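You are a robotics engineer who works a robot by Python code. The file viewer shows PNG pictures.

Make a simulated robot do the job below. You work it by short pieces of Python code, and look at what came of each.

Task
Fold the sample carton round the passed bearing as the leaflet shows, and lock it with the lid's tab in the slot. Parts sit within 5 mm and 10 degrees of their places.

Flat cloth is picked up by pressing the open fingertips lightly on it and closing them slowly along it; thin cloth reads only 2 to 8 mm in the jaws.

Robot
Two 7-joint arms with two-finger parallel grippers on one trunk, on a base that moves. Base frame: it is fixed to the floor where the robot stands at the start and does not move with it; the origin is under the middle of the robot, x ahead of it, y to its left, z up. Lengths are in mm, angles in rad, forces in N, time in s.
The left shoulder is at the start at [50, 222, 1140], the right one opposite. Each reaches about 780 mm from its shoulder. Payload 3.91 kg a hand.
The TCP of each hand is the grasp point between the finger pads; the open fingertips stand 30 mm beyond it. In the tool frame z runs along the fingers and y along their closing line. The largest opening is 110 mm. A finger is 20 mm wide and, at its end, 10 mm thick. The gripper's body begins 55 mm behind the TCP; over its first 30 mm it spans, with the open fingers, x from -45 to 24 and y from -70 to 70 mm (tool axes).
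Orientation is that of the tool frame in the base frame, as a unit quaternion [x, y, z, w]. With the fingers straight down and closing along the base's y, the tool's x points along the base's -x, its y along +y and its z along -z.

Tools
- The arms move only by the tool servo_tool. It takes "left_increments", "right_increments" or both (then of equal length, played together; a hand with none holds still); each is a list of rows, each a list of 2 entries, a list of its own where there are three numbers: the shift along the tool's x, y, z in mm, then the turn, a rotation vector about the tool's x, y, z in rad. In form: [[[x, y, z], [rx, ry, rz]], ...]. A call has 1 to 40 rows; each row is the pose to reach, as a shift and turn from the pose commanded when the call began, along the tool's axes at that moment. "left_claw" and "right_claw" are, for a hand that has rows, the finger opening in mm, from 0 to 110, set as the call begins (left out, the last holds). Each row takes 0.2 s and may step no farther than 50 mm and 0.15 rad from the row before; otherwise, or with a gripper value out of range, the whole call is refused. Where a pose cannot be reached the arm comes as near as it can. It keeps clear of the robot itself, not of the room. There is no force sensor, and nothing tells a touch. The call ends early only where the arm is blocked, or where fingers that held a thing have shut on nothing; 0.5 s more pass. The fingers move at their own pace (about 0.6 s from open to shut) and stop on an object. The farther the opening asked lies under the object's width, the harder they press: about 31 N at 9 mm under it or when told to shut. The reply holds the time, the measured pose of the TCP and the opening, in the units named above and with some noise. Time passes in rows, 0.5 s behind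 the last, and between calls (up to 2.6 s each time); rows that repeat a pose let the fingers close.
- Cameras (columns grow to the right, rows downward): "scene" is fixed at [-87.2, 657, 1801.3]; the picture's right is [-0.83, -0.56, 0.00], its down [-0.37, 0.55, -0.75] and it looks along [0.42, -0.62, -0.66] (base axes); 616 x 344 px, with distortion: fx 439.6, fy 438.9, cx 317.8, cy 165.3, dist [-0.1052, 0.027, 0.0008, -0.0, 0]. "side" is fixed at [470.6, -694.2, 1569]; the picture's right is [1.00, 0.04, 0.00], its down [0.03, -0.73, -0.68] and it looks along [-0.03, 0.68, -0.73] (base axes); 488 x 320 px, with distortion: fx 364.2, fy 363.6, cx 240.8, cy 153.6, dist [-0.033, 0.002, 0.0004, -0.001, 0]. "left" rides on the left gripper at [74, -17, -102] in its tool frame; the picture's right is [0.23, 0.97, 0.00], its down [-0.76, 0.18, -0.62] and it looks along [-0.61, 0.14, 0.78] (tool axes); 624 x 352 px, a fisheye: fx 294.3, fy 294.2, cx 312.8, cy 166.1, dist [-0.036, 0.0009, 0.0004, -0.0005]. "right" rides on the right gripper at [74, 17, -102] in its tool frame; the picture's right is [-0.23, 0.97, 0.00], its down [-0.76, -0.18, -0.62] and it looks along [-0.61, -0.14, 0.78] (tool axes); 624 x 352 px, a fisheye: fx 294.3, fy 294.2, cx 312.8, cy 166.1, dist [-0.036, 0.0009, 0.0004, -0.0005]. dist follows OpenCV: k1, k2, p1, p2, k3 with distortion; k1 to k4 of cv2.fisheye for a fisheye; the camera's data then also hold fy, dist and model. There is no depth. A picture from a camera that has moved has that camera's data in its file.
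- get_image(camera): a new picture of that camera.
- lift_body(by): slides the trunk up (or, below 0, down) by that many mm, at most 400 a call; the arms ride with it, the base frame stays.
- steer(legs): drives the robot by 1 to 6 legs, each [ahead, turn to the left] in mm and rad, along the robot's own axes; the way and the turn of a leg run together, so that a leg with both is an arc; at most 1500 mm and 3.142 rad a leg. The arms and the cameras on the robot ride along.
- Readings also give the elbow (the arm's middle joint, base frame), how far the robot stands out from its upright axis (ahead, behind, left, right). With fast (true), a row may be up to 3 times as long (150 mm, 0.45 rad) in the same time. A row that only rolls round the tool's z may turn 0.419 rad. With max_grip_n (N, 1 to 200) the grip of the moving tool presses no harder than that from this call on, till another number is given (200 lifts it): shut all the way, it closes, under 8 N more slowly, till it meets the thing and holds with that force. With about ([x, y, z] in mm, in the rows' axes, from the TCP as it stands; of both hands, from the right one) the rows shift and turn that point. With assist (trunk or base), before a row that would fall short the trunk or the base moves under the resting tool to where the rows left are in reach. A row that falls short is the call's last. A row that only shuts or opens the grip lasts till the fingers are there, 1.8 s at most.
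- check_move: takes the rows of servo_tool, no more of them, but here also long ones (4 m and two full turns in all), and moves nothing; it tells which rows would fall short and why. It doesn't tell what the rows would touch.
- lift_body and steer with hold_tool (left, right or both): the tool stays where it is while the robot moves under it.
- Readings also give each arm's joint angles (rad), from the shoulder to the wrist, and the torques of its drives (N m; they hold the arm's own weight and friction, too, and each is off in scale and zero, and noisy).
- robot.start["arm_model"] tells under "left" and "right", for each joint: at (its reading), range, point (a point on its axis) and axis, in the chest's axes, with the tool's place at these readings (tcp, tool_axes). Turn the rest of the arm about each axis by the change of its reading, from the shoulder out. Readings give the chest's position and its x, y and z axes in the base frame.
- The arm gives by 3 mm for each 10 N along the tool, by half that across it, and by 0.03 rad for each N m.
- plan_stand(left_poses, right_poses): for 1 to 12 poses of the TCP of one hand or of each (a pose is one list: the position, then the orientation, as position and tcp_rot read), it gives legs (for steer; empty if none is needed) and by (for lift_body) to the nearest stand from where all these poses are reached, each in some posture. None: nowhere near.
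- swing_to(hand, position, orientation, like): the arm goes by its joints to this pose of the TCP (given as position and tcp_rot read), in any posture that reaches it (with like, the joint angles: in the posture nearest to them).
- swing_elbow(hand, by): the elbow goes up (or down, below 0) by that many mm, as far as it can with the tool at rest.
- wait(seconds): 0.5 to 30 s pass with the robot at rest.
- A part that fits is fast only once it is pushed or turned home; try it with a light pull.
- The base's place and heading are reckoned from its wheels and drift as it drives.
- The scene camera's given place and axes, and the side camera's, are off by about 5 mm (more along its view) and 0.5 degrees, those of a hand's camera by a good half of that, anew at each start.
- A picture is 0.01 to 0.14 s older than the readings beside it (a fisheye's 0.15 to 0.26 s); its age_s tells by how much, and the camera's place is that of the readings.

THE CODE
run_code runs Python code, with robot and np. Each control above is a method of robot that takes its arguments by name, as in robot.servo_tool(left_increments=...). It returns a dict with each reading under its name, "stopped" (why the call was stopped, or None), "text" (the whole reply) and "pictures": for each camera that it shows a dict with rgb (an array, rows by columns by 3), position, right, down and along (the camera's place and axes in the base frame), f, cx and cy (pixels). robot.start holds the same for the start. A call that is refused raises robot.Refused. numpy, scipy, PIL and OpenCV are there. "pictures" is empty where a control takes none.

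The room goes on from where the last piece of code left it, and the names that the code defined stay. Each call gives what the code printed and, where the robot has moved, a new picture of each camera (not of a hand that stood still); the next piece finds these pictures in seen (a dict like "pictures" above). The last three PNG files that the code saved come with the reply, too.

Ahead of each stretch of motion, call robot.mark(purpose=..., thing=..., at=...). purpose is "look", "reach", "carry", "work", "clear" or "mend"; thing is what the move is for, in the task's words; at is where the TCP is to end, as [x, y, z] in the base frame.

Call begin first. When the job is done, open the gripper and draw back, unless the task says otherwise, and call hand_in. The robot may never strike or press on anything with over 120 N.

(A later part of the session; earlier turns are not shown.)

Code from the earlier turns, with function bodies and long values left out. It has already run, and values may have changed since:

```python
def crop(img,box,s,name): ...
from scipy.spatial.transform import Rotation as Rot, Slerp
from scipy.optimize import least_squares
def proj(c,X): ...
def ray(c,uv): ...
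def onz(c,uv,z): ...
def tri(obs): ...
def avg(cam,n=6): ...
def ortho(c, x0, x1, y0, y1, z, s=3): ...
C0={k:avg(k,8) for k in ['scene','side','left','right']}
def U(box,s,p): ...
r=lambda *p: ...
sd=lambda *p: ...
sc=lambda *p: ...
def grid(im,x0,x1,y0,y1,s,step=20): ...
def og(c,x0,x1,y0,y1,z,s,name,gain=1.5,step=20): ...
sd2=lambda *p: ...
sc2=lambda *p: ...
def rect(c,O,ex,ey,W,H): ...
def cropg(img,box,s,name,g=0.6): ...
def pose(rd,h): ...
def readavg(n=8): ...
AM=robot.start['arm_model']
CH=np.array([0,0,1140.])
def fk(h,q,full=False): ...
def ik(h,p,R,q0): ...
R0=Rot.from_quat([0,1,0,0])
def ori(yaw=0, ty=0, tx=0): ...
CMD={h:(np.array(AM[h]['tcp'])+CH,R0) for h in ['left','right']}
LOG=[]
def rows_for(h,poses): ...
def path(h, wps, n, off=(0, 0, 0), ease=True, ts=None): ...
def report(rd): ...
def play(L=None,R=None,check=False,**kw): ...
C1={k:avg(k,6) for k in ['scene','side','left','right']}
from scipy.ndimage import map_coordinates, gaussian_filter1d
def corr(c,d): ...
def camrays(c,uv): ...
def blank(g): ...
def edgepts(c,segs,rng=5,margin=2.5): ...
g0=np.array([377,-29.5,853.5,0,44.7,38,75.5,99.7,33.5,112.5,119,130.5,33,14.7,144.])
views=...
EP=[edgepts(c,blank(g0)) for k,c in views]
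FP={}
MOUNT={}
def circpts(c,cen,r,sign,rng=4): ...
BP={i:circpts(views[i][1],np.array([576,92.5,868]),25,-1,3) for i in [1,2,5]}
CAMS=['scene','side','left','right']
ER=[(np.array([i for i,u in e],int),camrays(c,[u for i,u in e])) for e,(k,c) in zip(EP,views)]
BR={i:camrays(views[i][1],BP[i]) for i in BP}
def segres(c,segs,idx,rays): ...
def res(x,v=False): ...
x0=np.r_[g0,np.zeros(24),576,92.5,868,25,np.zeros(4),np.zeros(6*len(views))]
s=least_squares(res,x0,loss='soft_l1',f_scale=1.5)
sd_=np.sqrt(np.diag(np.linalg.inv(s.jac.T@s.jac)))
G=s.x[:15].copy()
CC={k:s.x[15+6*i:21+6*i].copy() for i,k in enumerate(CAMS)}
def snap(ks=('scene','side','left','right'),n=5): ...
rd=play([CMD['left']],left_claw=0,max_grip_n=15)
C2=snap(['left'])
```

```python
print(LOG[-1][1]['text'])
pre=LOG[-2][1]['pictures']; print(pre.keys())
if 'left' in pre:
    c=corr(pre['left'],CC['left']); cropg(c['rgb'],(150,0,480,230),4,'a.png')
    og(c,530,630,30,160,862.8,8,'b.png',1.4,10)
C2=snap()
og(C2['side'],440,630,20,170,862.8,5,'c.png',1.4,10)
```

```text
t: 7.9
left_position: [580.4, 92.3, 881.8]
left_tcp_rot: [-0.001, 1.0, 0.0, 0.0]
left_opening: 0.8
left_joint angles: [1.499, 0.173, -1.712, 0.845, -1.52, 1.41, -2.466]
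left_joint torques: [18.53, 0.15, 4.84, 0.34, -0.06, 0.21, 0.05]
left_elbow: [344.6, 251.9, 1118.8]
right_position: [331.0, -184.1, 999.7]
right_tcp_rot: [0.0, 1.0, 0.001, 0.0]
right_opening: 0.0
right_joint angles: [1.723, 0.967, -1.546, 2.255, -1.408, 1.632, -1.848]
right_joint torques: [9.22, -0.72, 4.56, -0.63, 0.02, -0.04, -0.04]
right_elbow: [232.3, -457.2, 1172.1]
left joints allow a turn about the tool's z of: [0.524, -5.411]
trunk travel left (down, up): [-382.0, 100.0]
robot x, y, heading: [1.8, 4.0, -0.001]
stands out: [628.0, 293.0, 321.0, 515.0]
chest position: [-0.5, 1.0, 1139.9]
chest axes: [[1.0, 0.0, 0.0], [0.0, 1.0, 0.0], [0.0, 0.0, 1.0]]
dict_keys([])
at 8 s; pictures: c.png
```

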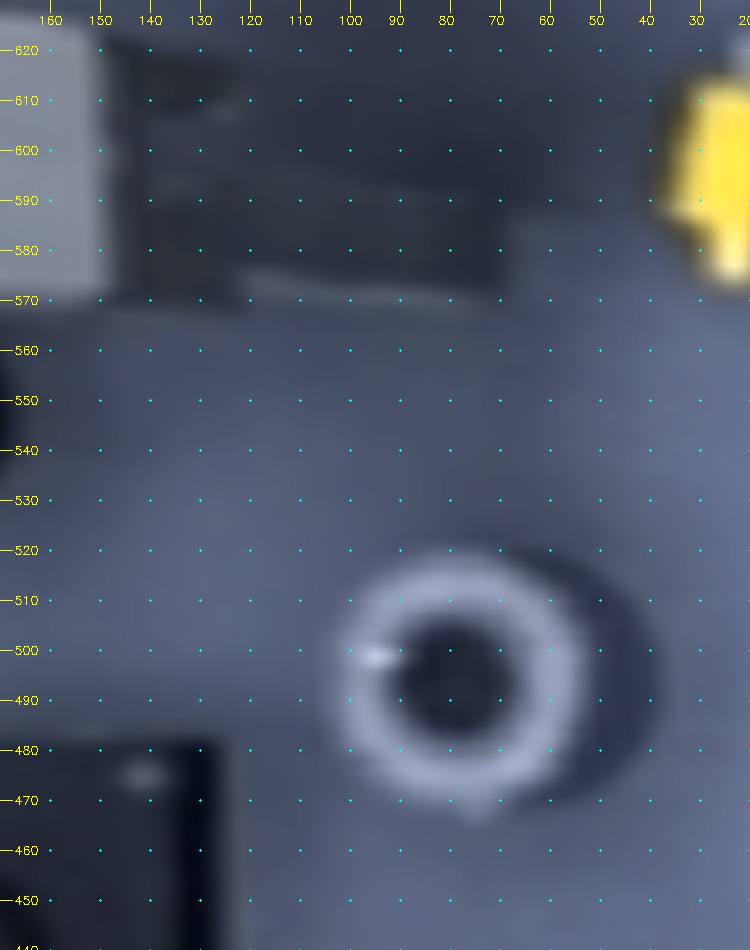

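```python
robot.mark(purpose='mend',thing='passed bearing',at=[494,78,880])
rd=play(path('left',[([540,79,884],R0)],5),left_claw=68)
C3=snap(['left'])
og(C3['left'],450,570,10,140,862.8,8,'a.png',1.4,10)
cropg(C3['left']['rgb'],(150,0,480,230),4,'b.png')
```

```text
left tcp [541.5  79.2 883.4] err [ 1.5  0.2 -0.6] rot err(mrad) [0. 0. 2.] open 68.0 q [ 1.52  0.27 -1.72  1.14 -1.55  1.4  -2.27] tq [17.83  0.28  5.84  0.09 -0.01  0.29  0.01]
right tcp [ 331.  -184.1  999.7] err [ 1.   0.9 -0.3] rot err(mrad) [2. 0. 0.] open 0.0 q [ 1.72  0.97 -1.55  2.25 -1.41  1.63 -1.85] tq [ 9.21 -0.49  5.15 -0.84  0.02  0.01  0.04]
t 9.2 stopped None chest [-0.5, 1.0, 1139.9] [1.8, 4.0, -0.001]
at 9 s; pictures: scene, left, side, a.png, b.png
```

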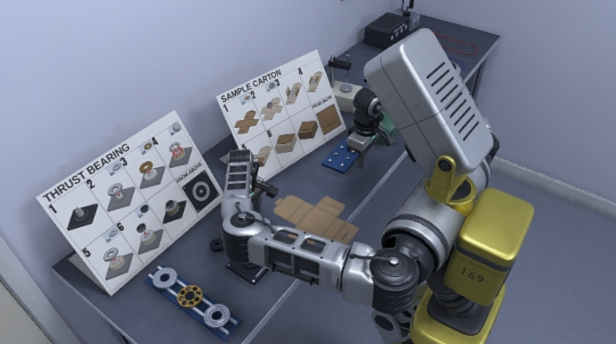

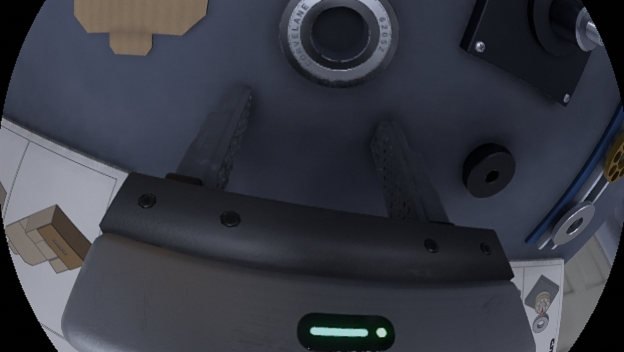

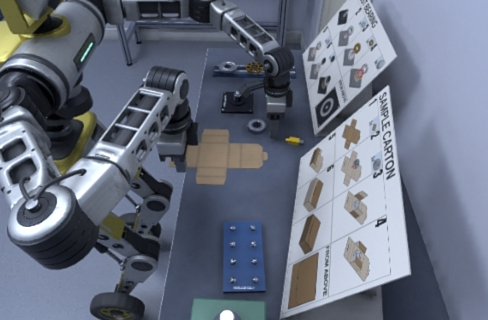

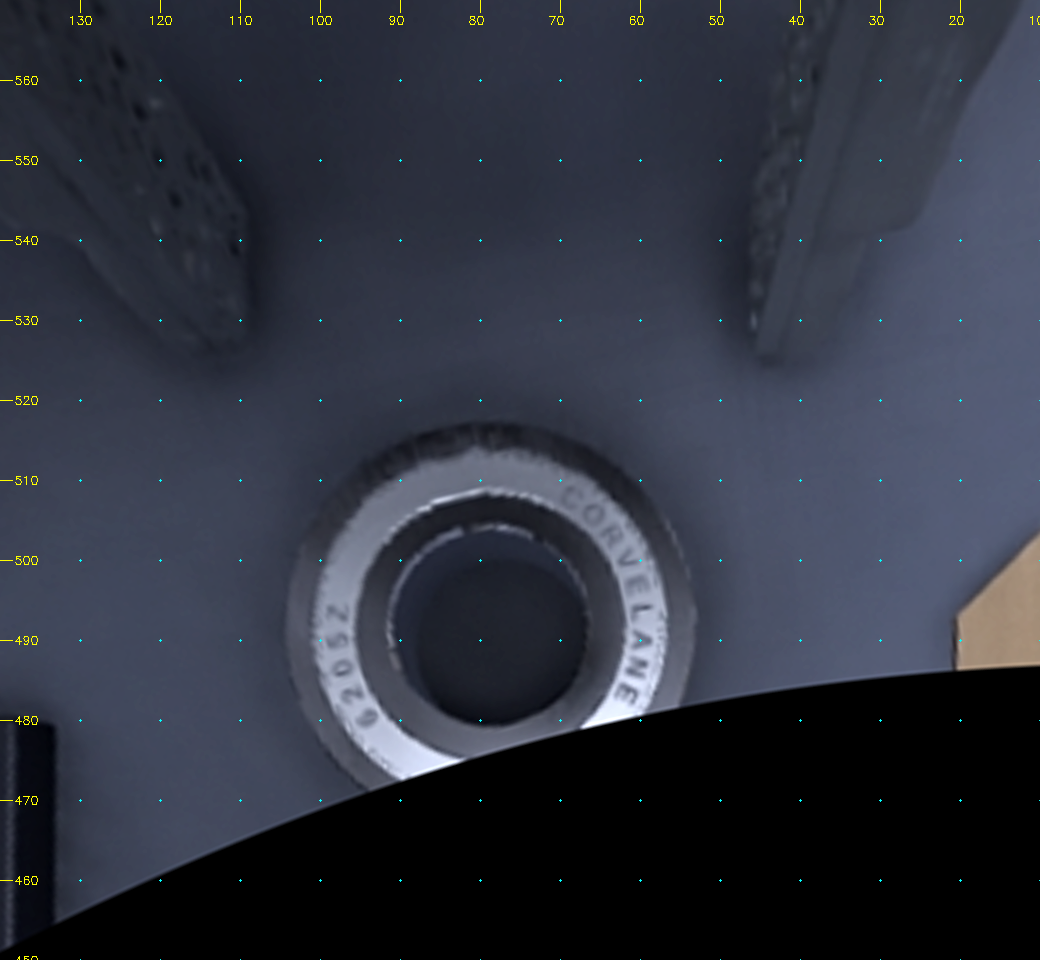

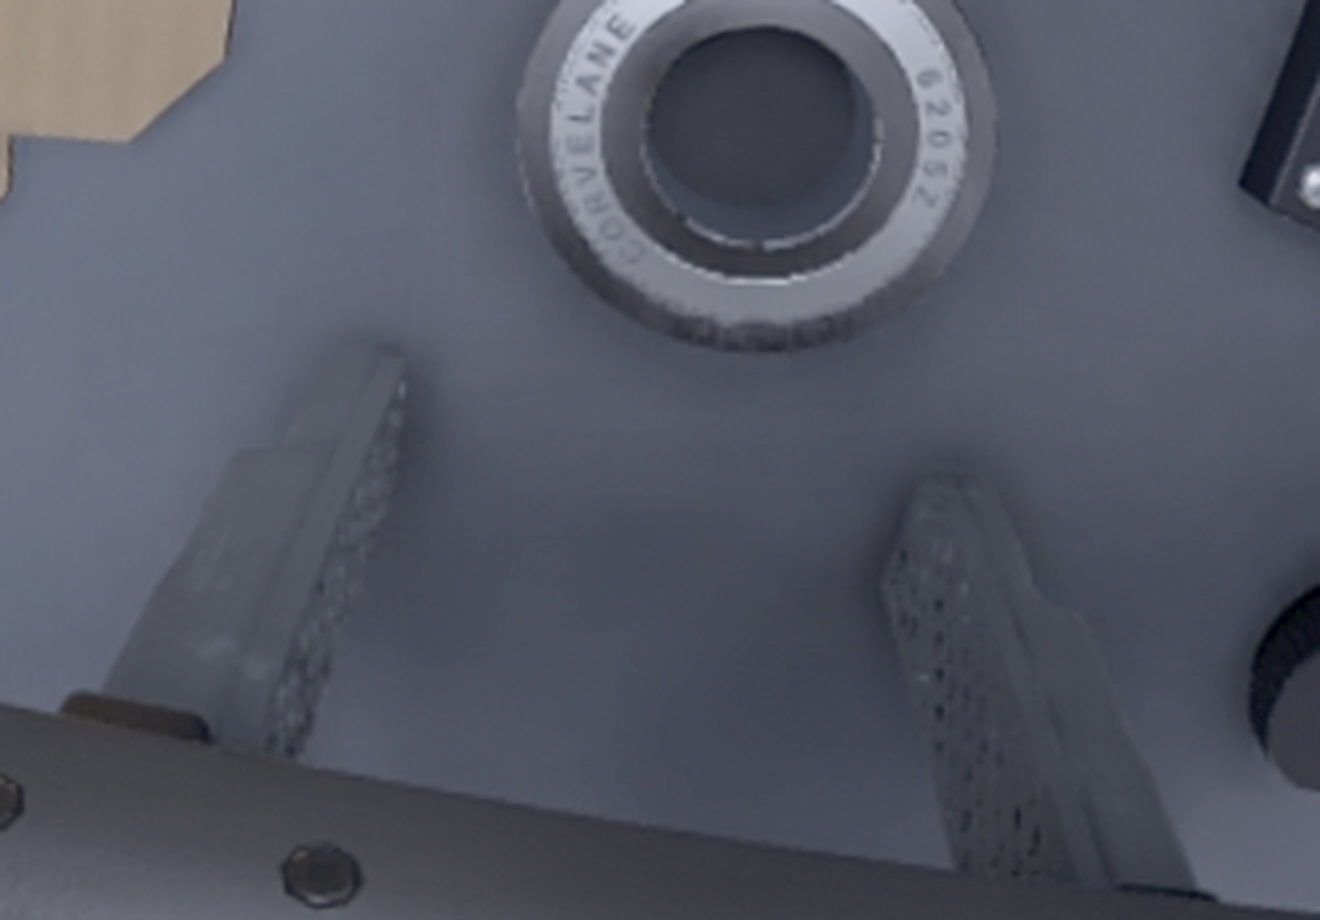

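```python
rd=play(path('left',[([491.5,78.5,879.5],R0)],5))
C4=snap(['left'])
og(C4['left'],440,540,20,140,862,8,'a.png',1.4,10)
```

```text
left tcp [491.8  77.9 879.6] err [ 0.3 -0.6  0.1] rot err(mrad) [ 2. -4.  0.] open 68.0 q [ 1.53  0.38 -1.74  1.42 -1.59  1.38 -2.09] tq [15.24  0.38  5.76  1.06  0.3   0.36  0.05]
right tcp [ 331.  -184.1  999.8] err [ 1.   0.9 -0.2] rot err(mrad) [2. 0. 0.] open 0.0 q [ 1.72  0.97 -1.55  2.25 -1.41  1.63 -1.85] tq [ 9.03 -0.75  4.81 -1.12  0.02 -0.03  0.01]
t 10.6 stopped None chest [-0.5, 1.0, 1140.0] [1.8, 4.0, -0.001]
at 11 s; pictures: scene, left, side, a.png
```

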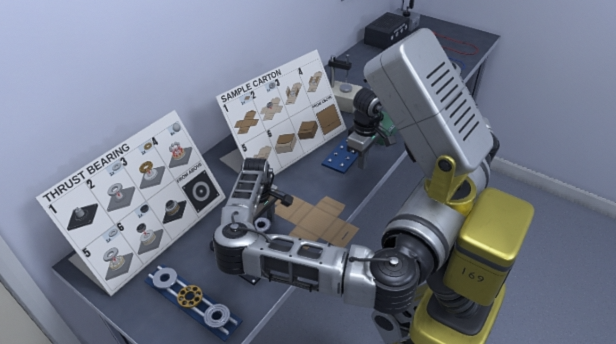

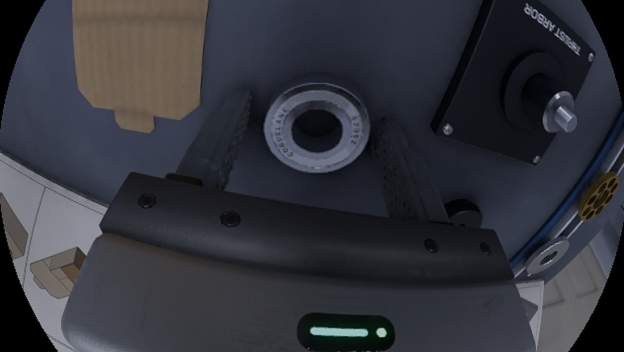

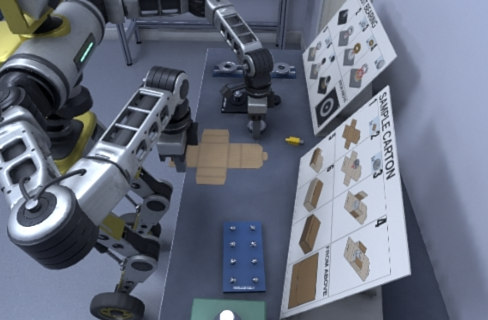

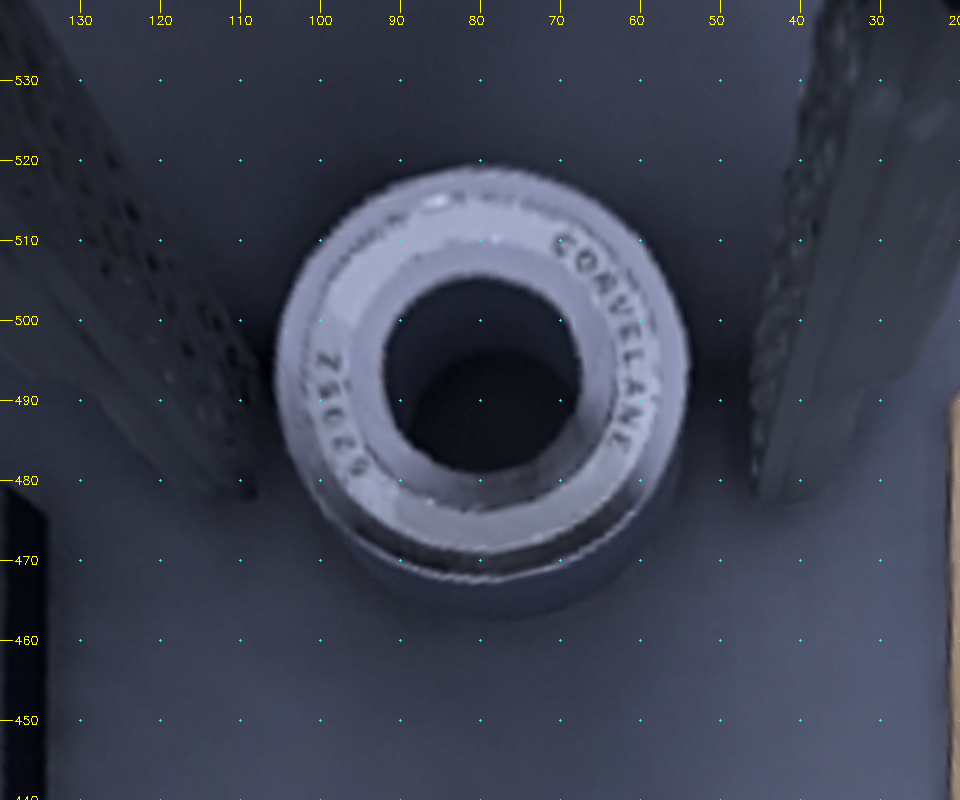

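```python
rd=play(path('left',[([492.8,79.8,879.5],R0)],2),left_claw=48,max_grip_n=200)
C5=snap(['left'])
og(C5['left'],440,540,20,140,862,8,'a.png',1.4,10)
```

```text
left tcp [490.6  77.  879.4] err [-2.2 -2.8 -0.1] rot err(mrad) [ 2. -2.  0.] open 51.7 q [ 1.53  0.38 -1.74  1.42 -1.58  1.38 -2.09] tq [15.73  0.79  5.57 -0.15 -0.49  0.16  0.05]
right tcp [ 330.6 -184.2  999.8] err [ 0.6  0.8 -0.2] rot err(mrad) [2. 0. 0.] open 0.0 q [ 1.72  0.97 -1.55  2.25 -1.41  1.63 -1.85] tq [ 9.11 -1.03  4.65 -0.84  0.01  0.01 -0.04]
t 11.3 stopped None chest [-0.9, 0.9, 1139.9] [1.8, 4.0, -0.001]
at 11 s; pictures: scene, left, side, a.png
```

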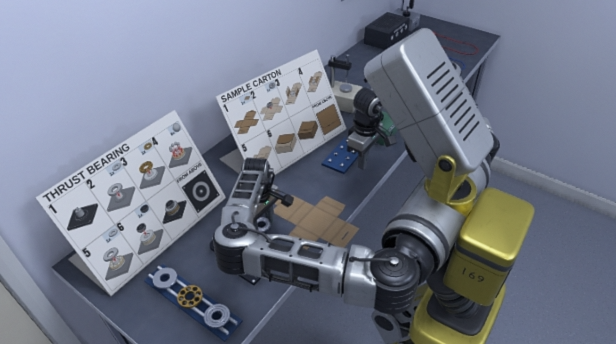

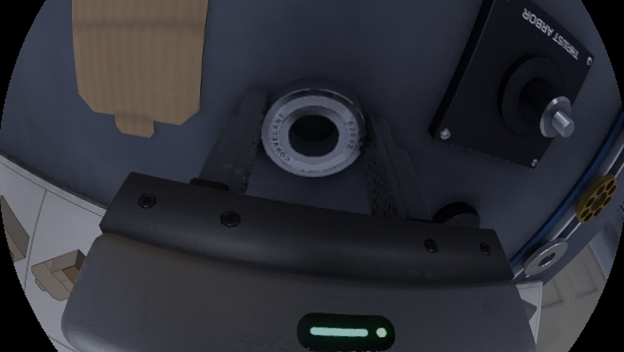

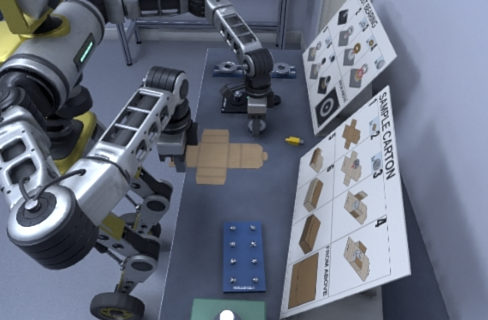

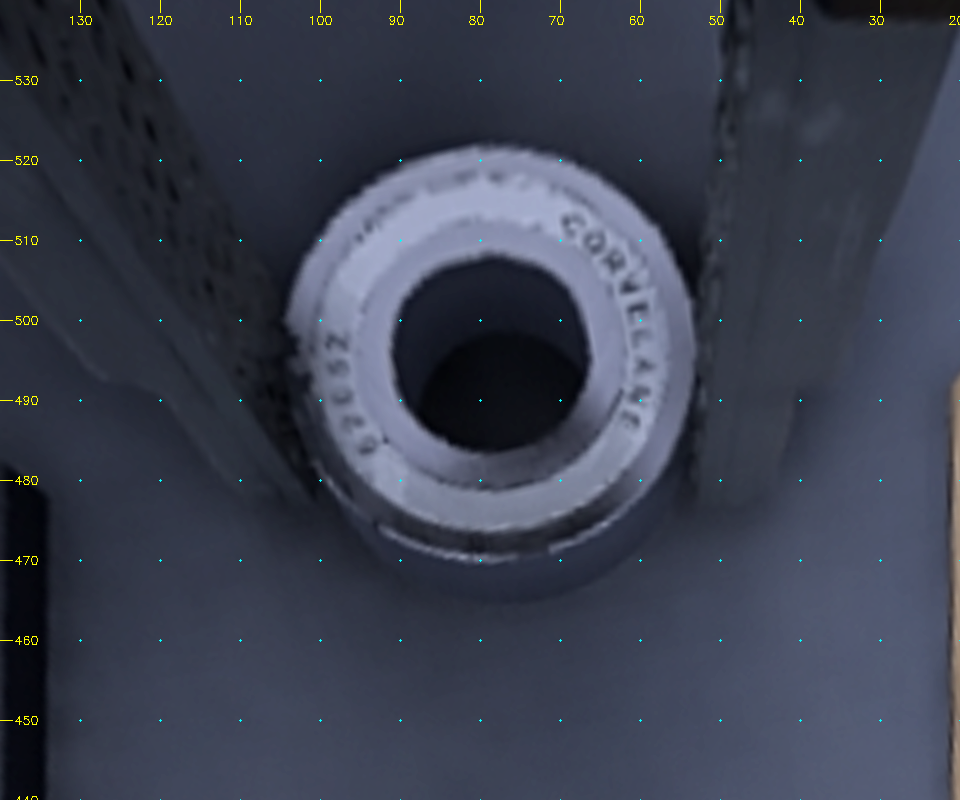

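```python
robot.mark(purpose='carry',thing='passed bearing',at=[376,-30,881])
rd=play(path('left',[([486,74,893],R0),([430,22,897],R0),([376,-29.8,890],R0)],10))
C6=snap()
og(C6['left'],320,540,-140,90,848,4,'a.png',1.4,20)
og(C6['right'],300,540,-140,90,848,4,'b.png',1.4,20)
```

```text
left tcp [375.1 -30.9 890.6] err [-0.9 -1.1  0.6] rot err(mrad) [ 2. -4.  0.] open 51.7 q [ 1.54  0.17 -1.73  1.7  -1.63  1.41 -1.6 ] tq [14.43  0.21  7.13  0.58  0.01  0.2   0.  ]
right tcp [ 330.8 -184.2  999.8] err [ 0.8  0.8 -0.2] rot err(mrad) [2. 0. 0.] open 0.0 q [ 1.72  0.97 -1.55  2.26 -1.41  1.63 -1.85] tq [ 9.22 -0.74  4.91 -0.89  0.   -0.04 -0.04]
t 13.7 stopped None chest [-0.4, 0.9, 1139.9] [1.8, 4.0, -0.001]
at 14 s; pictures: scene, left, side, a.png, b.png
```

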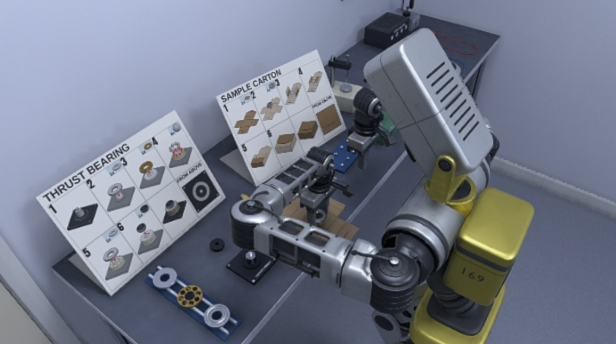

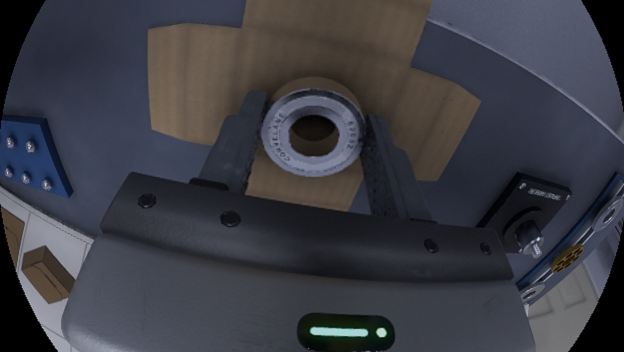

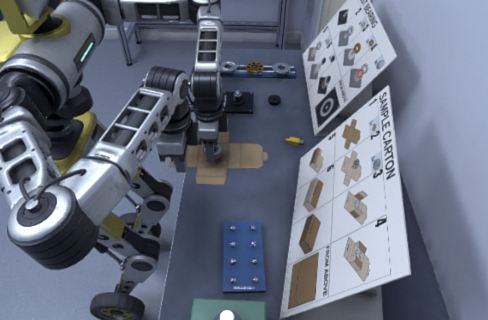

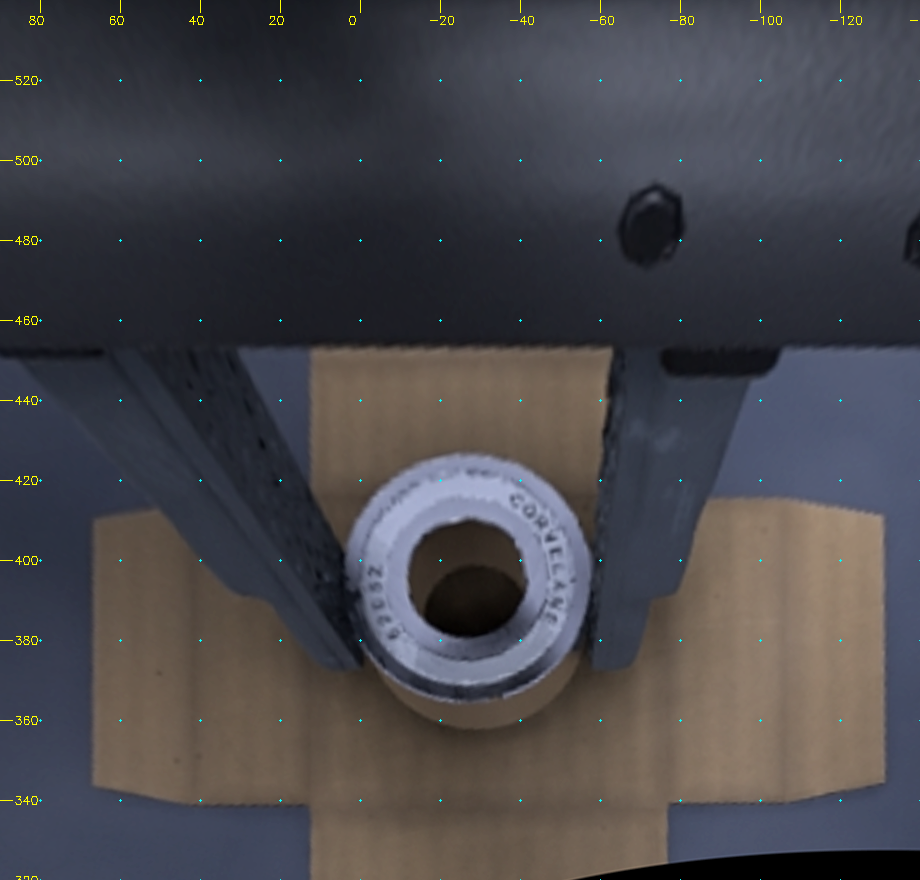

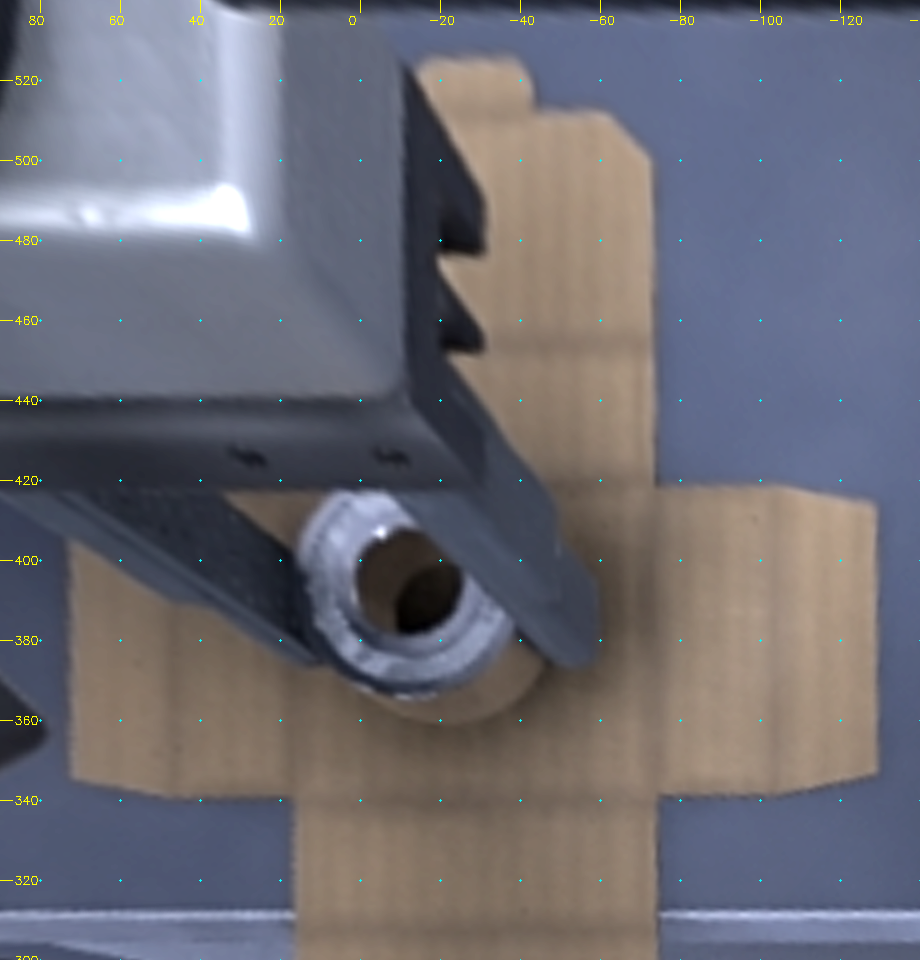

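```python
rd=play(path('left',[([374,-31,880.3],R0)],4))
C7=snap(['left'])
robot.mark(purpose='clear',thing='passed bearing',at=[376,-25,905])
rd=play([CMD['left']]+path('left',[([375,-30,906],R0)],3),left_claw=62)
C8=snap()
og(C8['left'],300,480,-140,90,846.5,5,'a.png',1.4,20)
og(C8['left'],330,430,-90,30,861.5,8,'b.png',1.4,10)
```

```text
left tcp [375.  -30.4 880.3] err [1.  0.6 0. ] rot err(mrad) [ 2. -4.  2.] open 51.7 q [ 1.52  0.17 -1.75  1.7  -1.64  1.4  -1.59] tq [14.38 -0.36  6.7   0.68 -0.08  0.26 -0.01]
right tcp [ 330.7 -184.2  999.8] err [ 0.7  0.8 -0.2] rot err(mrad) [2. 0. 0.] open 0.0 q [ 1.72  0.97 -1.55  2.26 -1.41  1.63 -1.85] tq [ 8.96 -0.45  4.85 -0.92  0.   -0.02 -0.01]
t 15.0 stopped None chest [-0.6, 1.0, 1140.0] [1.8, 4.0, -0.001]
left tcp [376.4 -29.4 907.3] err [1.4 0.6 1.3] rot err(mrad) [ 2. -4.  0.] open 61.9 q [ 1.57  0.18 -1.71  1.71 -1.6   1.44 -1.6 ] tq [14.39  0.11  6.51  0.58 -0.06  0.19  0.05]
right tcp [ 330.7 -184.2  999.8] err [ 0.7  0.8 -0.2] rot err(mrad) [2. 0. 0.] open 0.0 q [ 1.72  0.97 -1.55  2.26 -1.41  1.63 -1.85] tq [ 9.06 -0.69  4.8  -0.88  0.02 -0.02 -0.01]
t 16.5 stopped None chest [-0.5, 1.0, 1139.9] [1.8, 4.0, -0.001]
at 16 s; pictures: scene, left, side, a.png, b.png
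```

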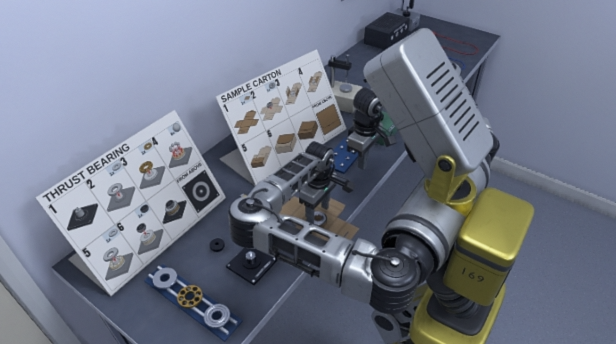

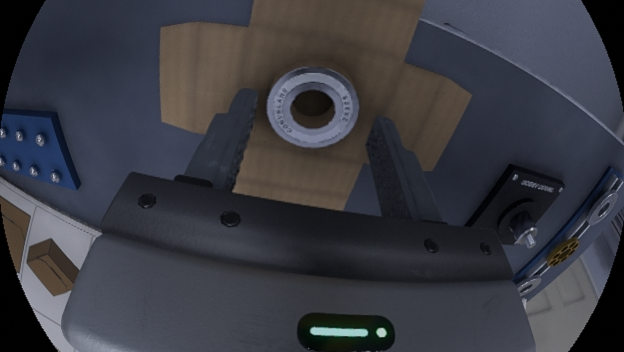

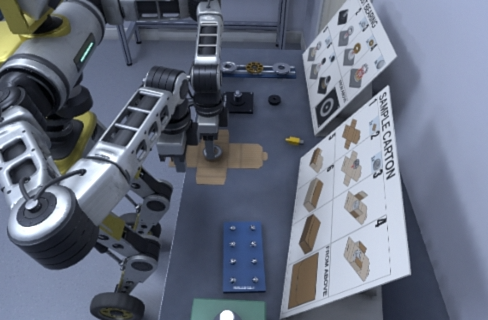

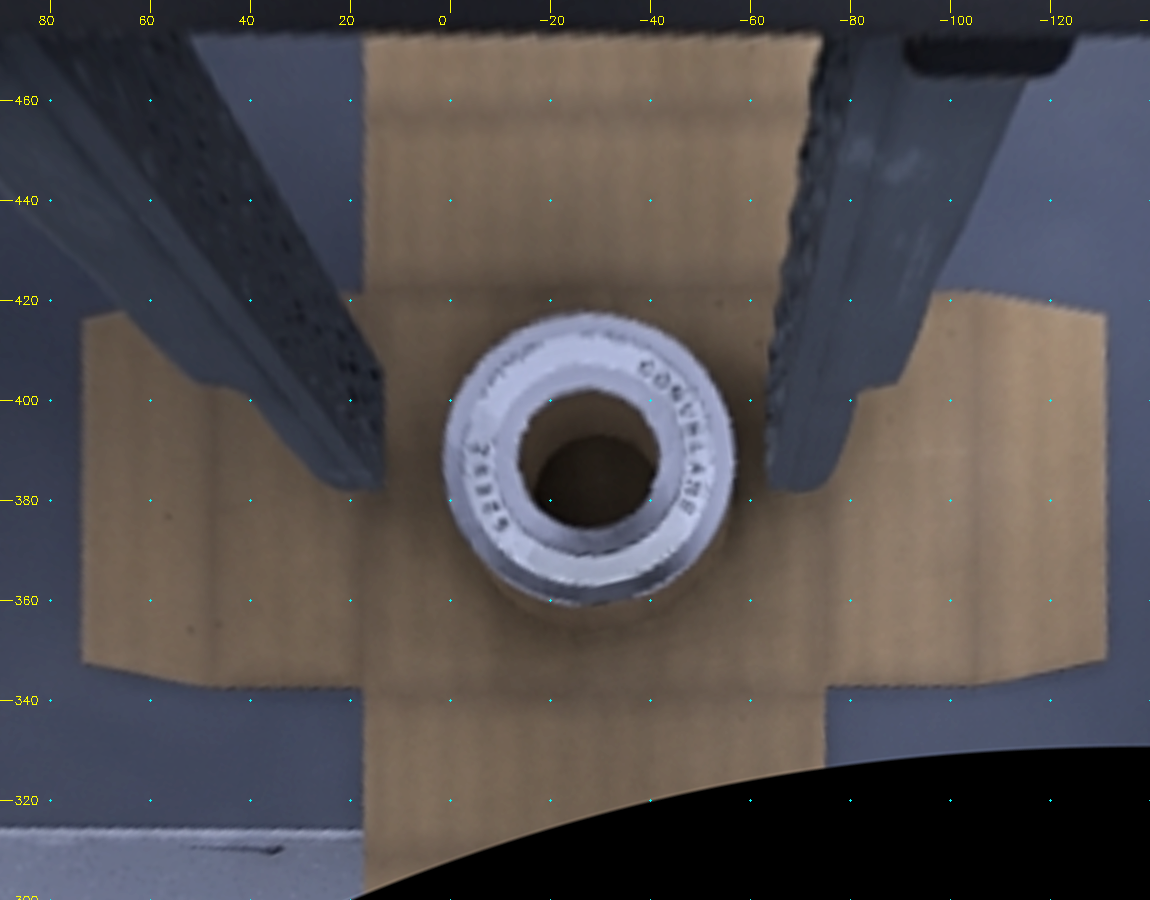

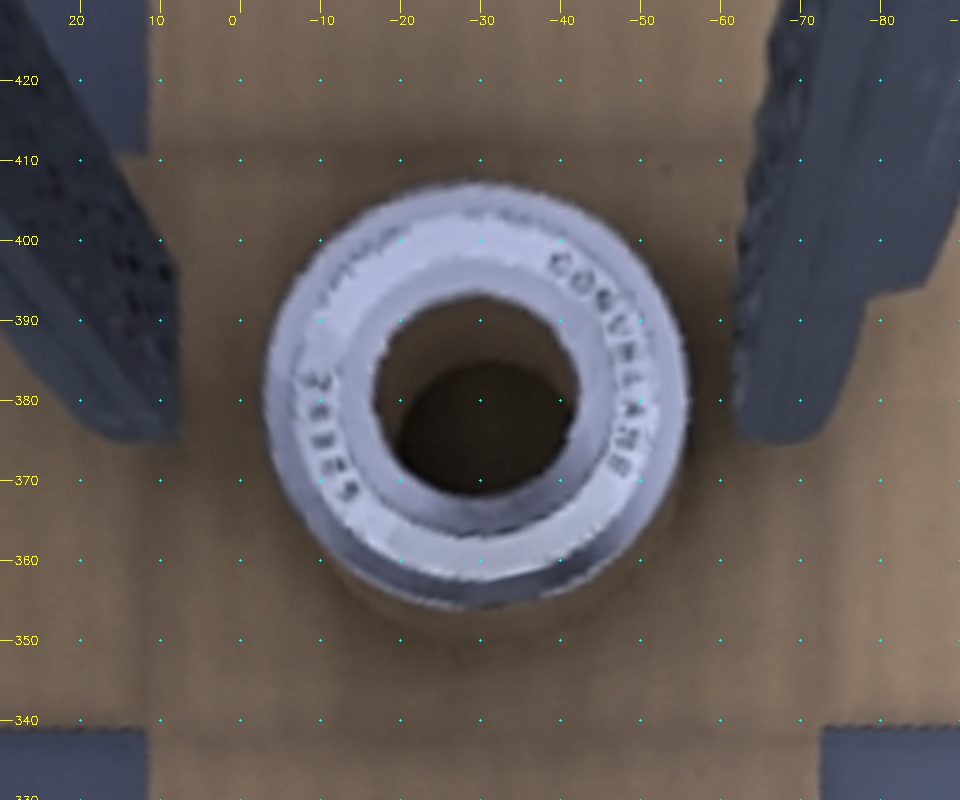

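```python
C9=snap()
print(C8['left']['position'],C9['left']['position'],C9['left']['age_s'],np.abs(C8['left']['rgb'].astype(int)-C9['left']['rgb']).mean())
def fitblank(c,g,free=(0,1,2,3),rng=6):
    g=g.copy()
    for it in range(2):
        e=edgepts(c,blank(g),rng); idx=np.array([i for i,u in e]); ry=camrays(c,[u for i,u in e])
        def f(x):
            gg=g.copy(); gg[list(free)]=x; return segres(c,blank(gg),idx,ry)
        s=least_squares(f,g[list(free)],loss='soft_l1',f_scale=.3); g[list(free)]=s.x
    return g,len(e),np.median(abs(s.fun))
for nm,c in [('C3',C3['left']),('C4',C4['left']),('C5',C5['left']),('C6',C6['left']),('C7',C7['left']),('C8',C8['left']),('C9',C9['left']),('seen',corr(seen['left'],CC['left'])),('r0',corr(C0['right'],CC['right'])),('r1',corr(C1['right'],CC['right'])),('r9',C9['right'])]:
    try:
        g,n,m=fitblank(c,G); print(nm,g[:4],n,round(m,2))
    except Exception as ex_: print(nm,ex_)
```

```text
[ 303.73  -46.99 1011.2 ] [ 303.73  -46.99 1011.2 ] 0.232 1.4244154283216783
C3 [376.29 -30.14 847.85   2.2 ] 84 0.07
C4 [378.03 -29.04 847.88   1.92] 162 0.07
C5 [380.53 -29.15 848.17   2.48] 166 0.09
C6 [378.06 -31.92 846.15   4.03] 272 0.15
C7 [380.64 -29.06 848.9    3.32] 278 0.13
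C8 [380.41 -29.23 849.98   2.35] 264 0.12
C9 [380.41 -29.22 849.99   2.4 ] 264 0.13
seen [380.41 -29.22 849.98   2.38] 264 0.12
r0 [377.62 -29.42 849.38   3.72] 227 0.08
r1 [379.83 -30.08 847.8    5.19] 264 0.08
r9 [379.13 -29.27 849.24   5.85] 203 0.08
at 16 s; pictures: none, as the robot has not moved
```

```python
G[:4]=[379.2,-29.6,848.3,3.0]
robot.mark(purpose='reach',thing='side walls of the carton',at=[379,85,877])
L=path('left',[([377,40,908],R0),([379,80,895],R0),([379,86,877.5],R0)],9)
R=path('right',[([374,-150,905],R0),([379,-146,877.5],R0)],9)
rd=play(L,R,left_claw=0)
D1=snap()
for h in ['left','right']: g,n,m=fitblank(D1[h],G); print(h,g[:4],n,m)
cropg(D1['left']['rgb'],(220,30,400,160),7,'a.png'); cropg(D1['right']['rgb'],(220,30,400,160),7,'b.png')
```

```text
left tcp [379.3  85.5 880.4] err [ 0.3 -0.5  2.9] rot err(mrad) [-4. -6.  0.] open 0.0 q [ 1.53  0.55 -1.77  1.94 -1.69  1.38 -1.73] tq [10.25  0.72  3.23  0.69 -0.25  0.4   0.08]
right tcp [ 380.7 -148.   881. ] err [ 1.7 -2.   3.5] rot err(mrad) [2. 0. 0.] open 0.0 q [ 1.46  0.76 -1.7   2.02 -1.73  1.43 -1.87] tq [10.05 -0.39  4.91  0.53 -0.15 -0.17  0.06]
t 18.6 stopped None chest [-0.6, 0.1, 1140.4] [1.8, 4.0, -0.001]
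left [380.08 -28.77 843.91   3.5 ] 227 0.1438070753306333
right [379.78 -30.37 844.82   3.46] 274 0.13063798615224437
at 19 s; pictures: scene, right, left, side, a.png, b.png
```

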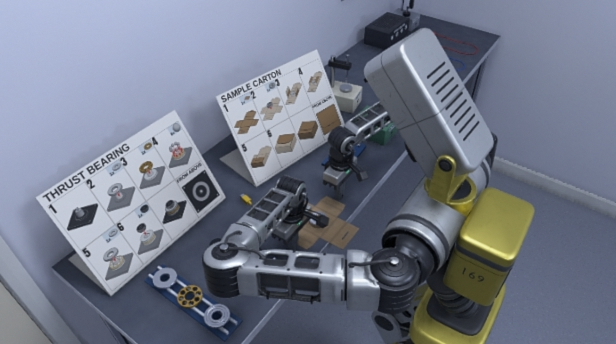

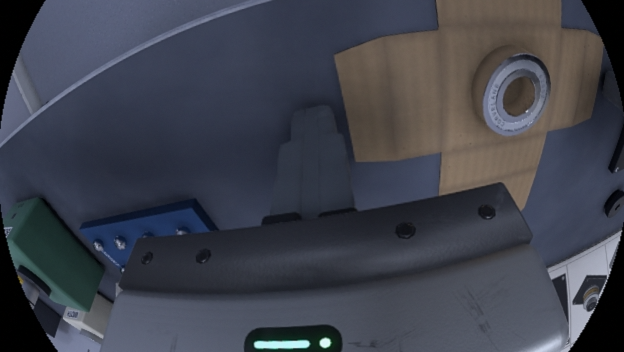

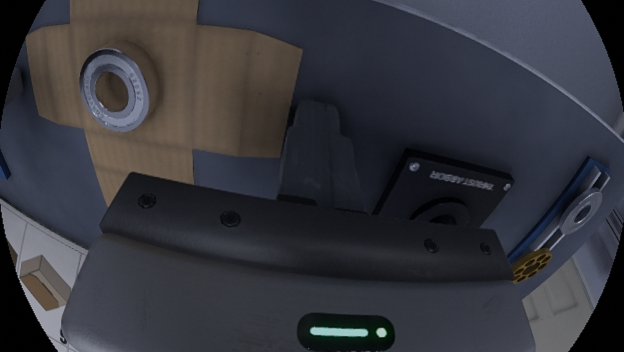

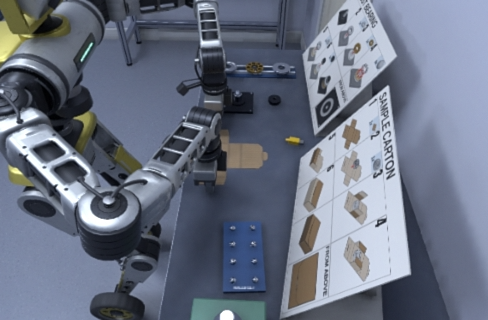

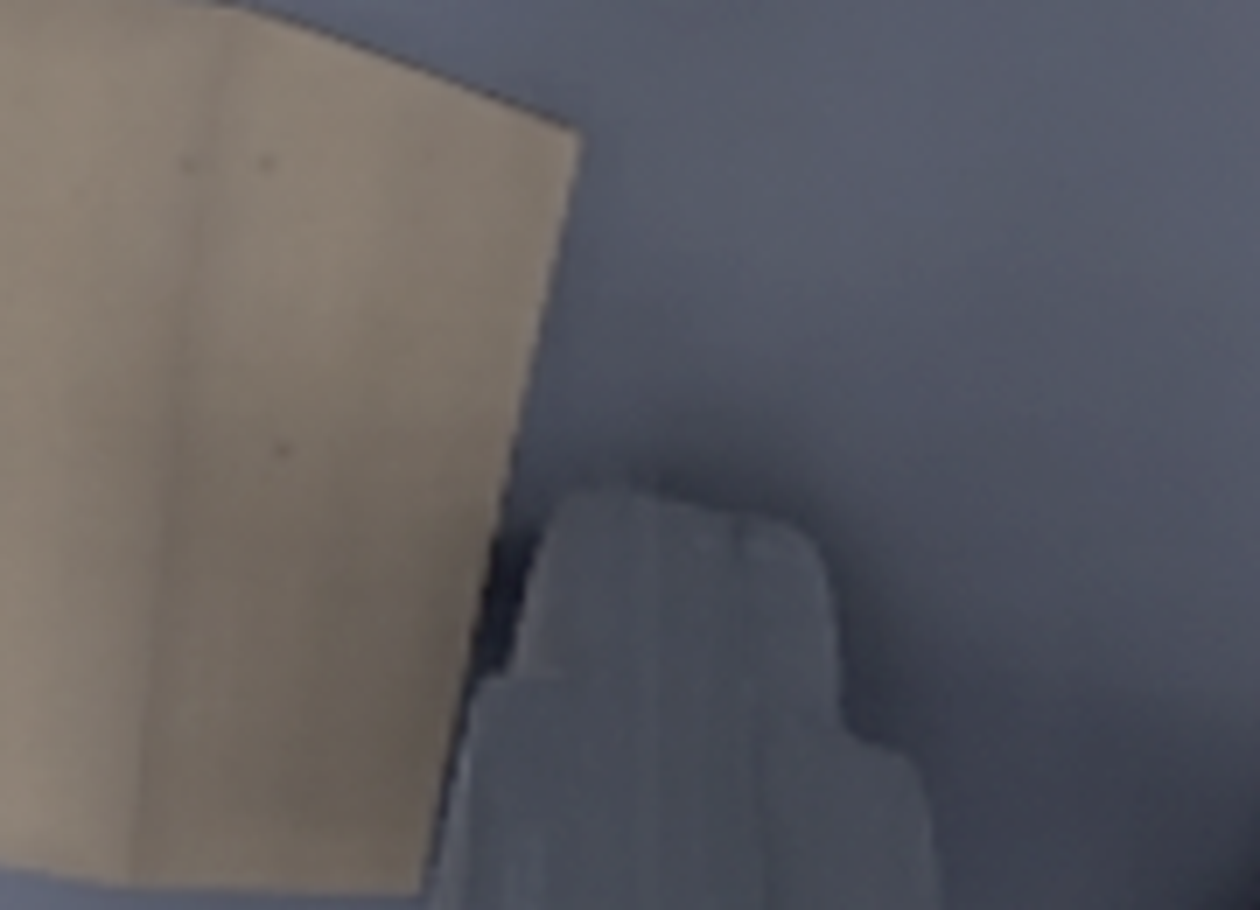

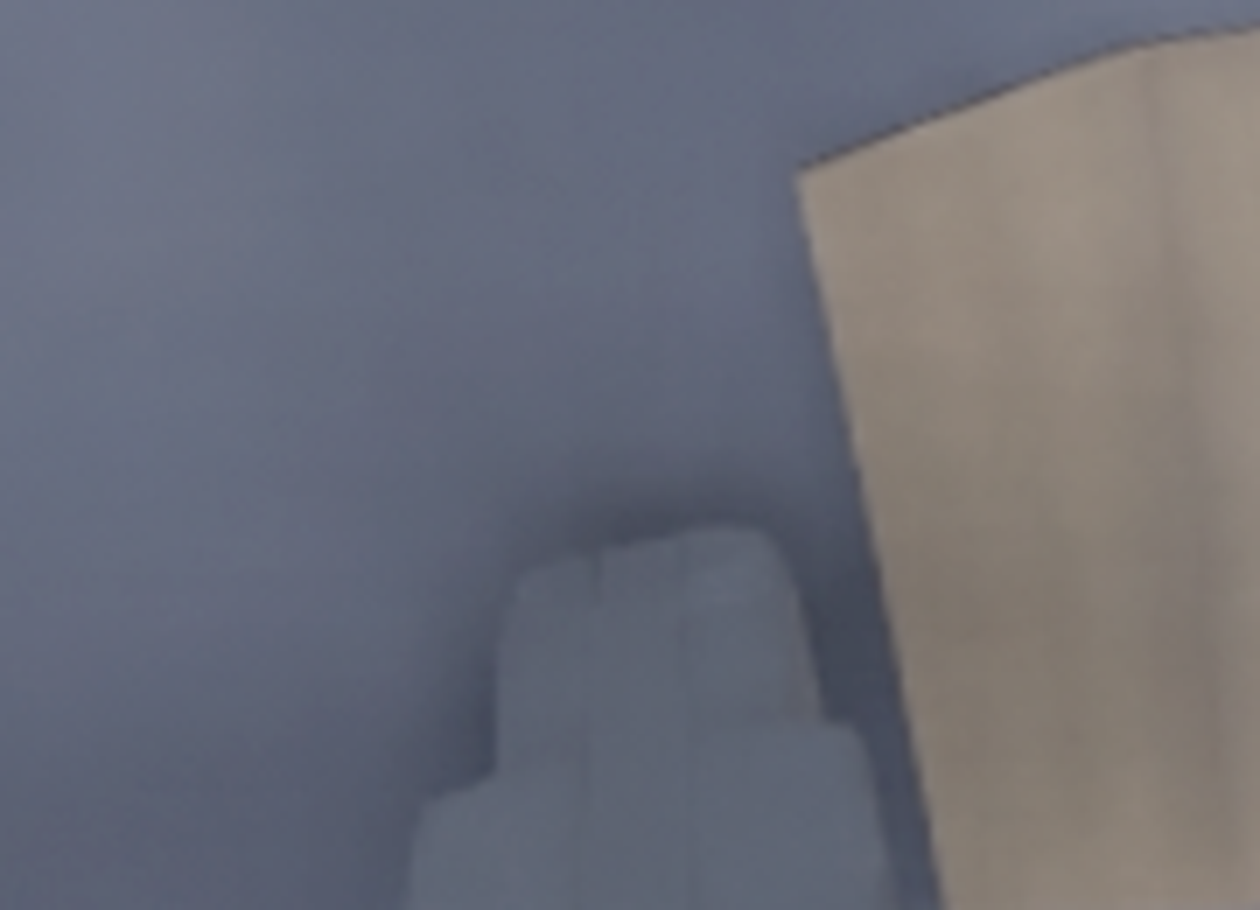

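```python
robot.mark(purpose='work',thing='side walls of the carton',at=[379,79.5,879.5])
L=path('left',[([379,79.5,879.4],R0)],4); R=path('right',[([379,-139.2,879.4],R0)],4)
rd=play(L+L[-1:],R+R[-1:])
D2=snap()
for h in ['left','right']: g,n,m=fitblank(D2[h],G); print(h,g[:4],n,m,D2[h]['position']-pose(rd,h)[0])
cropg(D2['left']['rgb'],(220,30,400,160),7,'a.png'); cropg(D2['right']['rgb'],(220,30,400,160),7,'b.png')
```

```text
left tcp [380.1  82.2 879.9] err [1.1 2.7 0.5] rot err(mrad) [ 6. -2.  0.] open 0.0 q [ 1.53  0.53 -1.76  1.93 -1.68  1.39 -1.72] tq [12.48 -1.16  6.06  1.21 -0.06 -0.48  0.12]
right tcp [ 377.5 -139.1  880. ] err [-1.5  0.1  0.6] rot err(mrad) [2. 0. 0.] open 0.0 q [ 1.49  0.73 -1.72  2.02 -1.72  1.42 -1.84] tq [10.65 -0.39  5.69  0.74 -0.03 -0.1   0.01]
t 19.7 stopped None chest [0.6, -0.2, 1139.6] [1.8, 4.0, -0.001]
left [381.25 -30.94 847.57   2.71] 217 0.190097759140612 [-71.97 -19.3  102.6 ]
right [381.   -28.99 849.3    3.53] 271 0.1750806052831821 [-73.6   16.77 102.34]
at 20 s; pictures: scene, right, left, side, a.png, b.png
```

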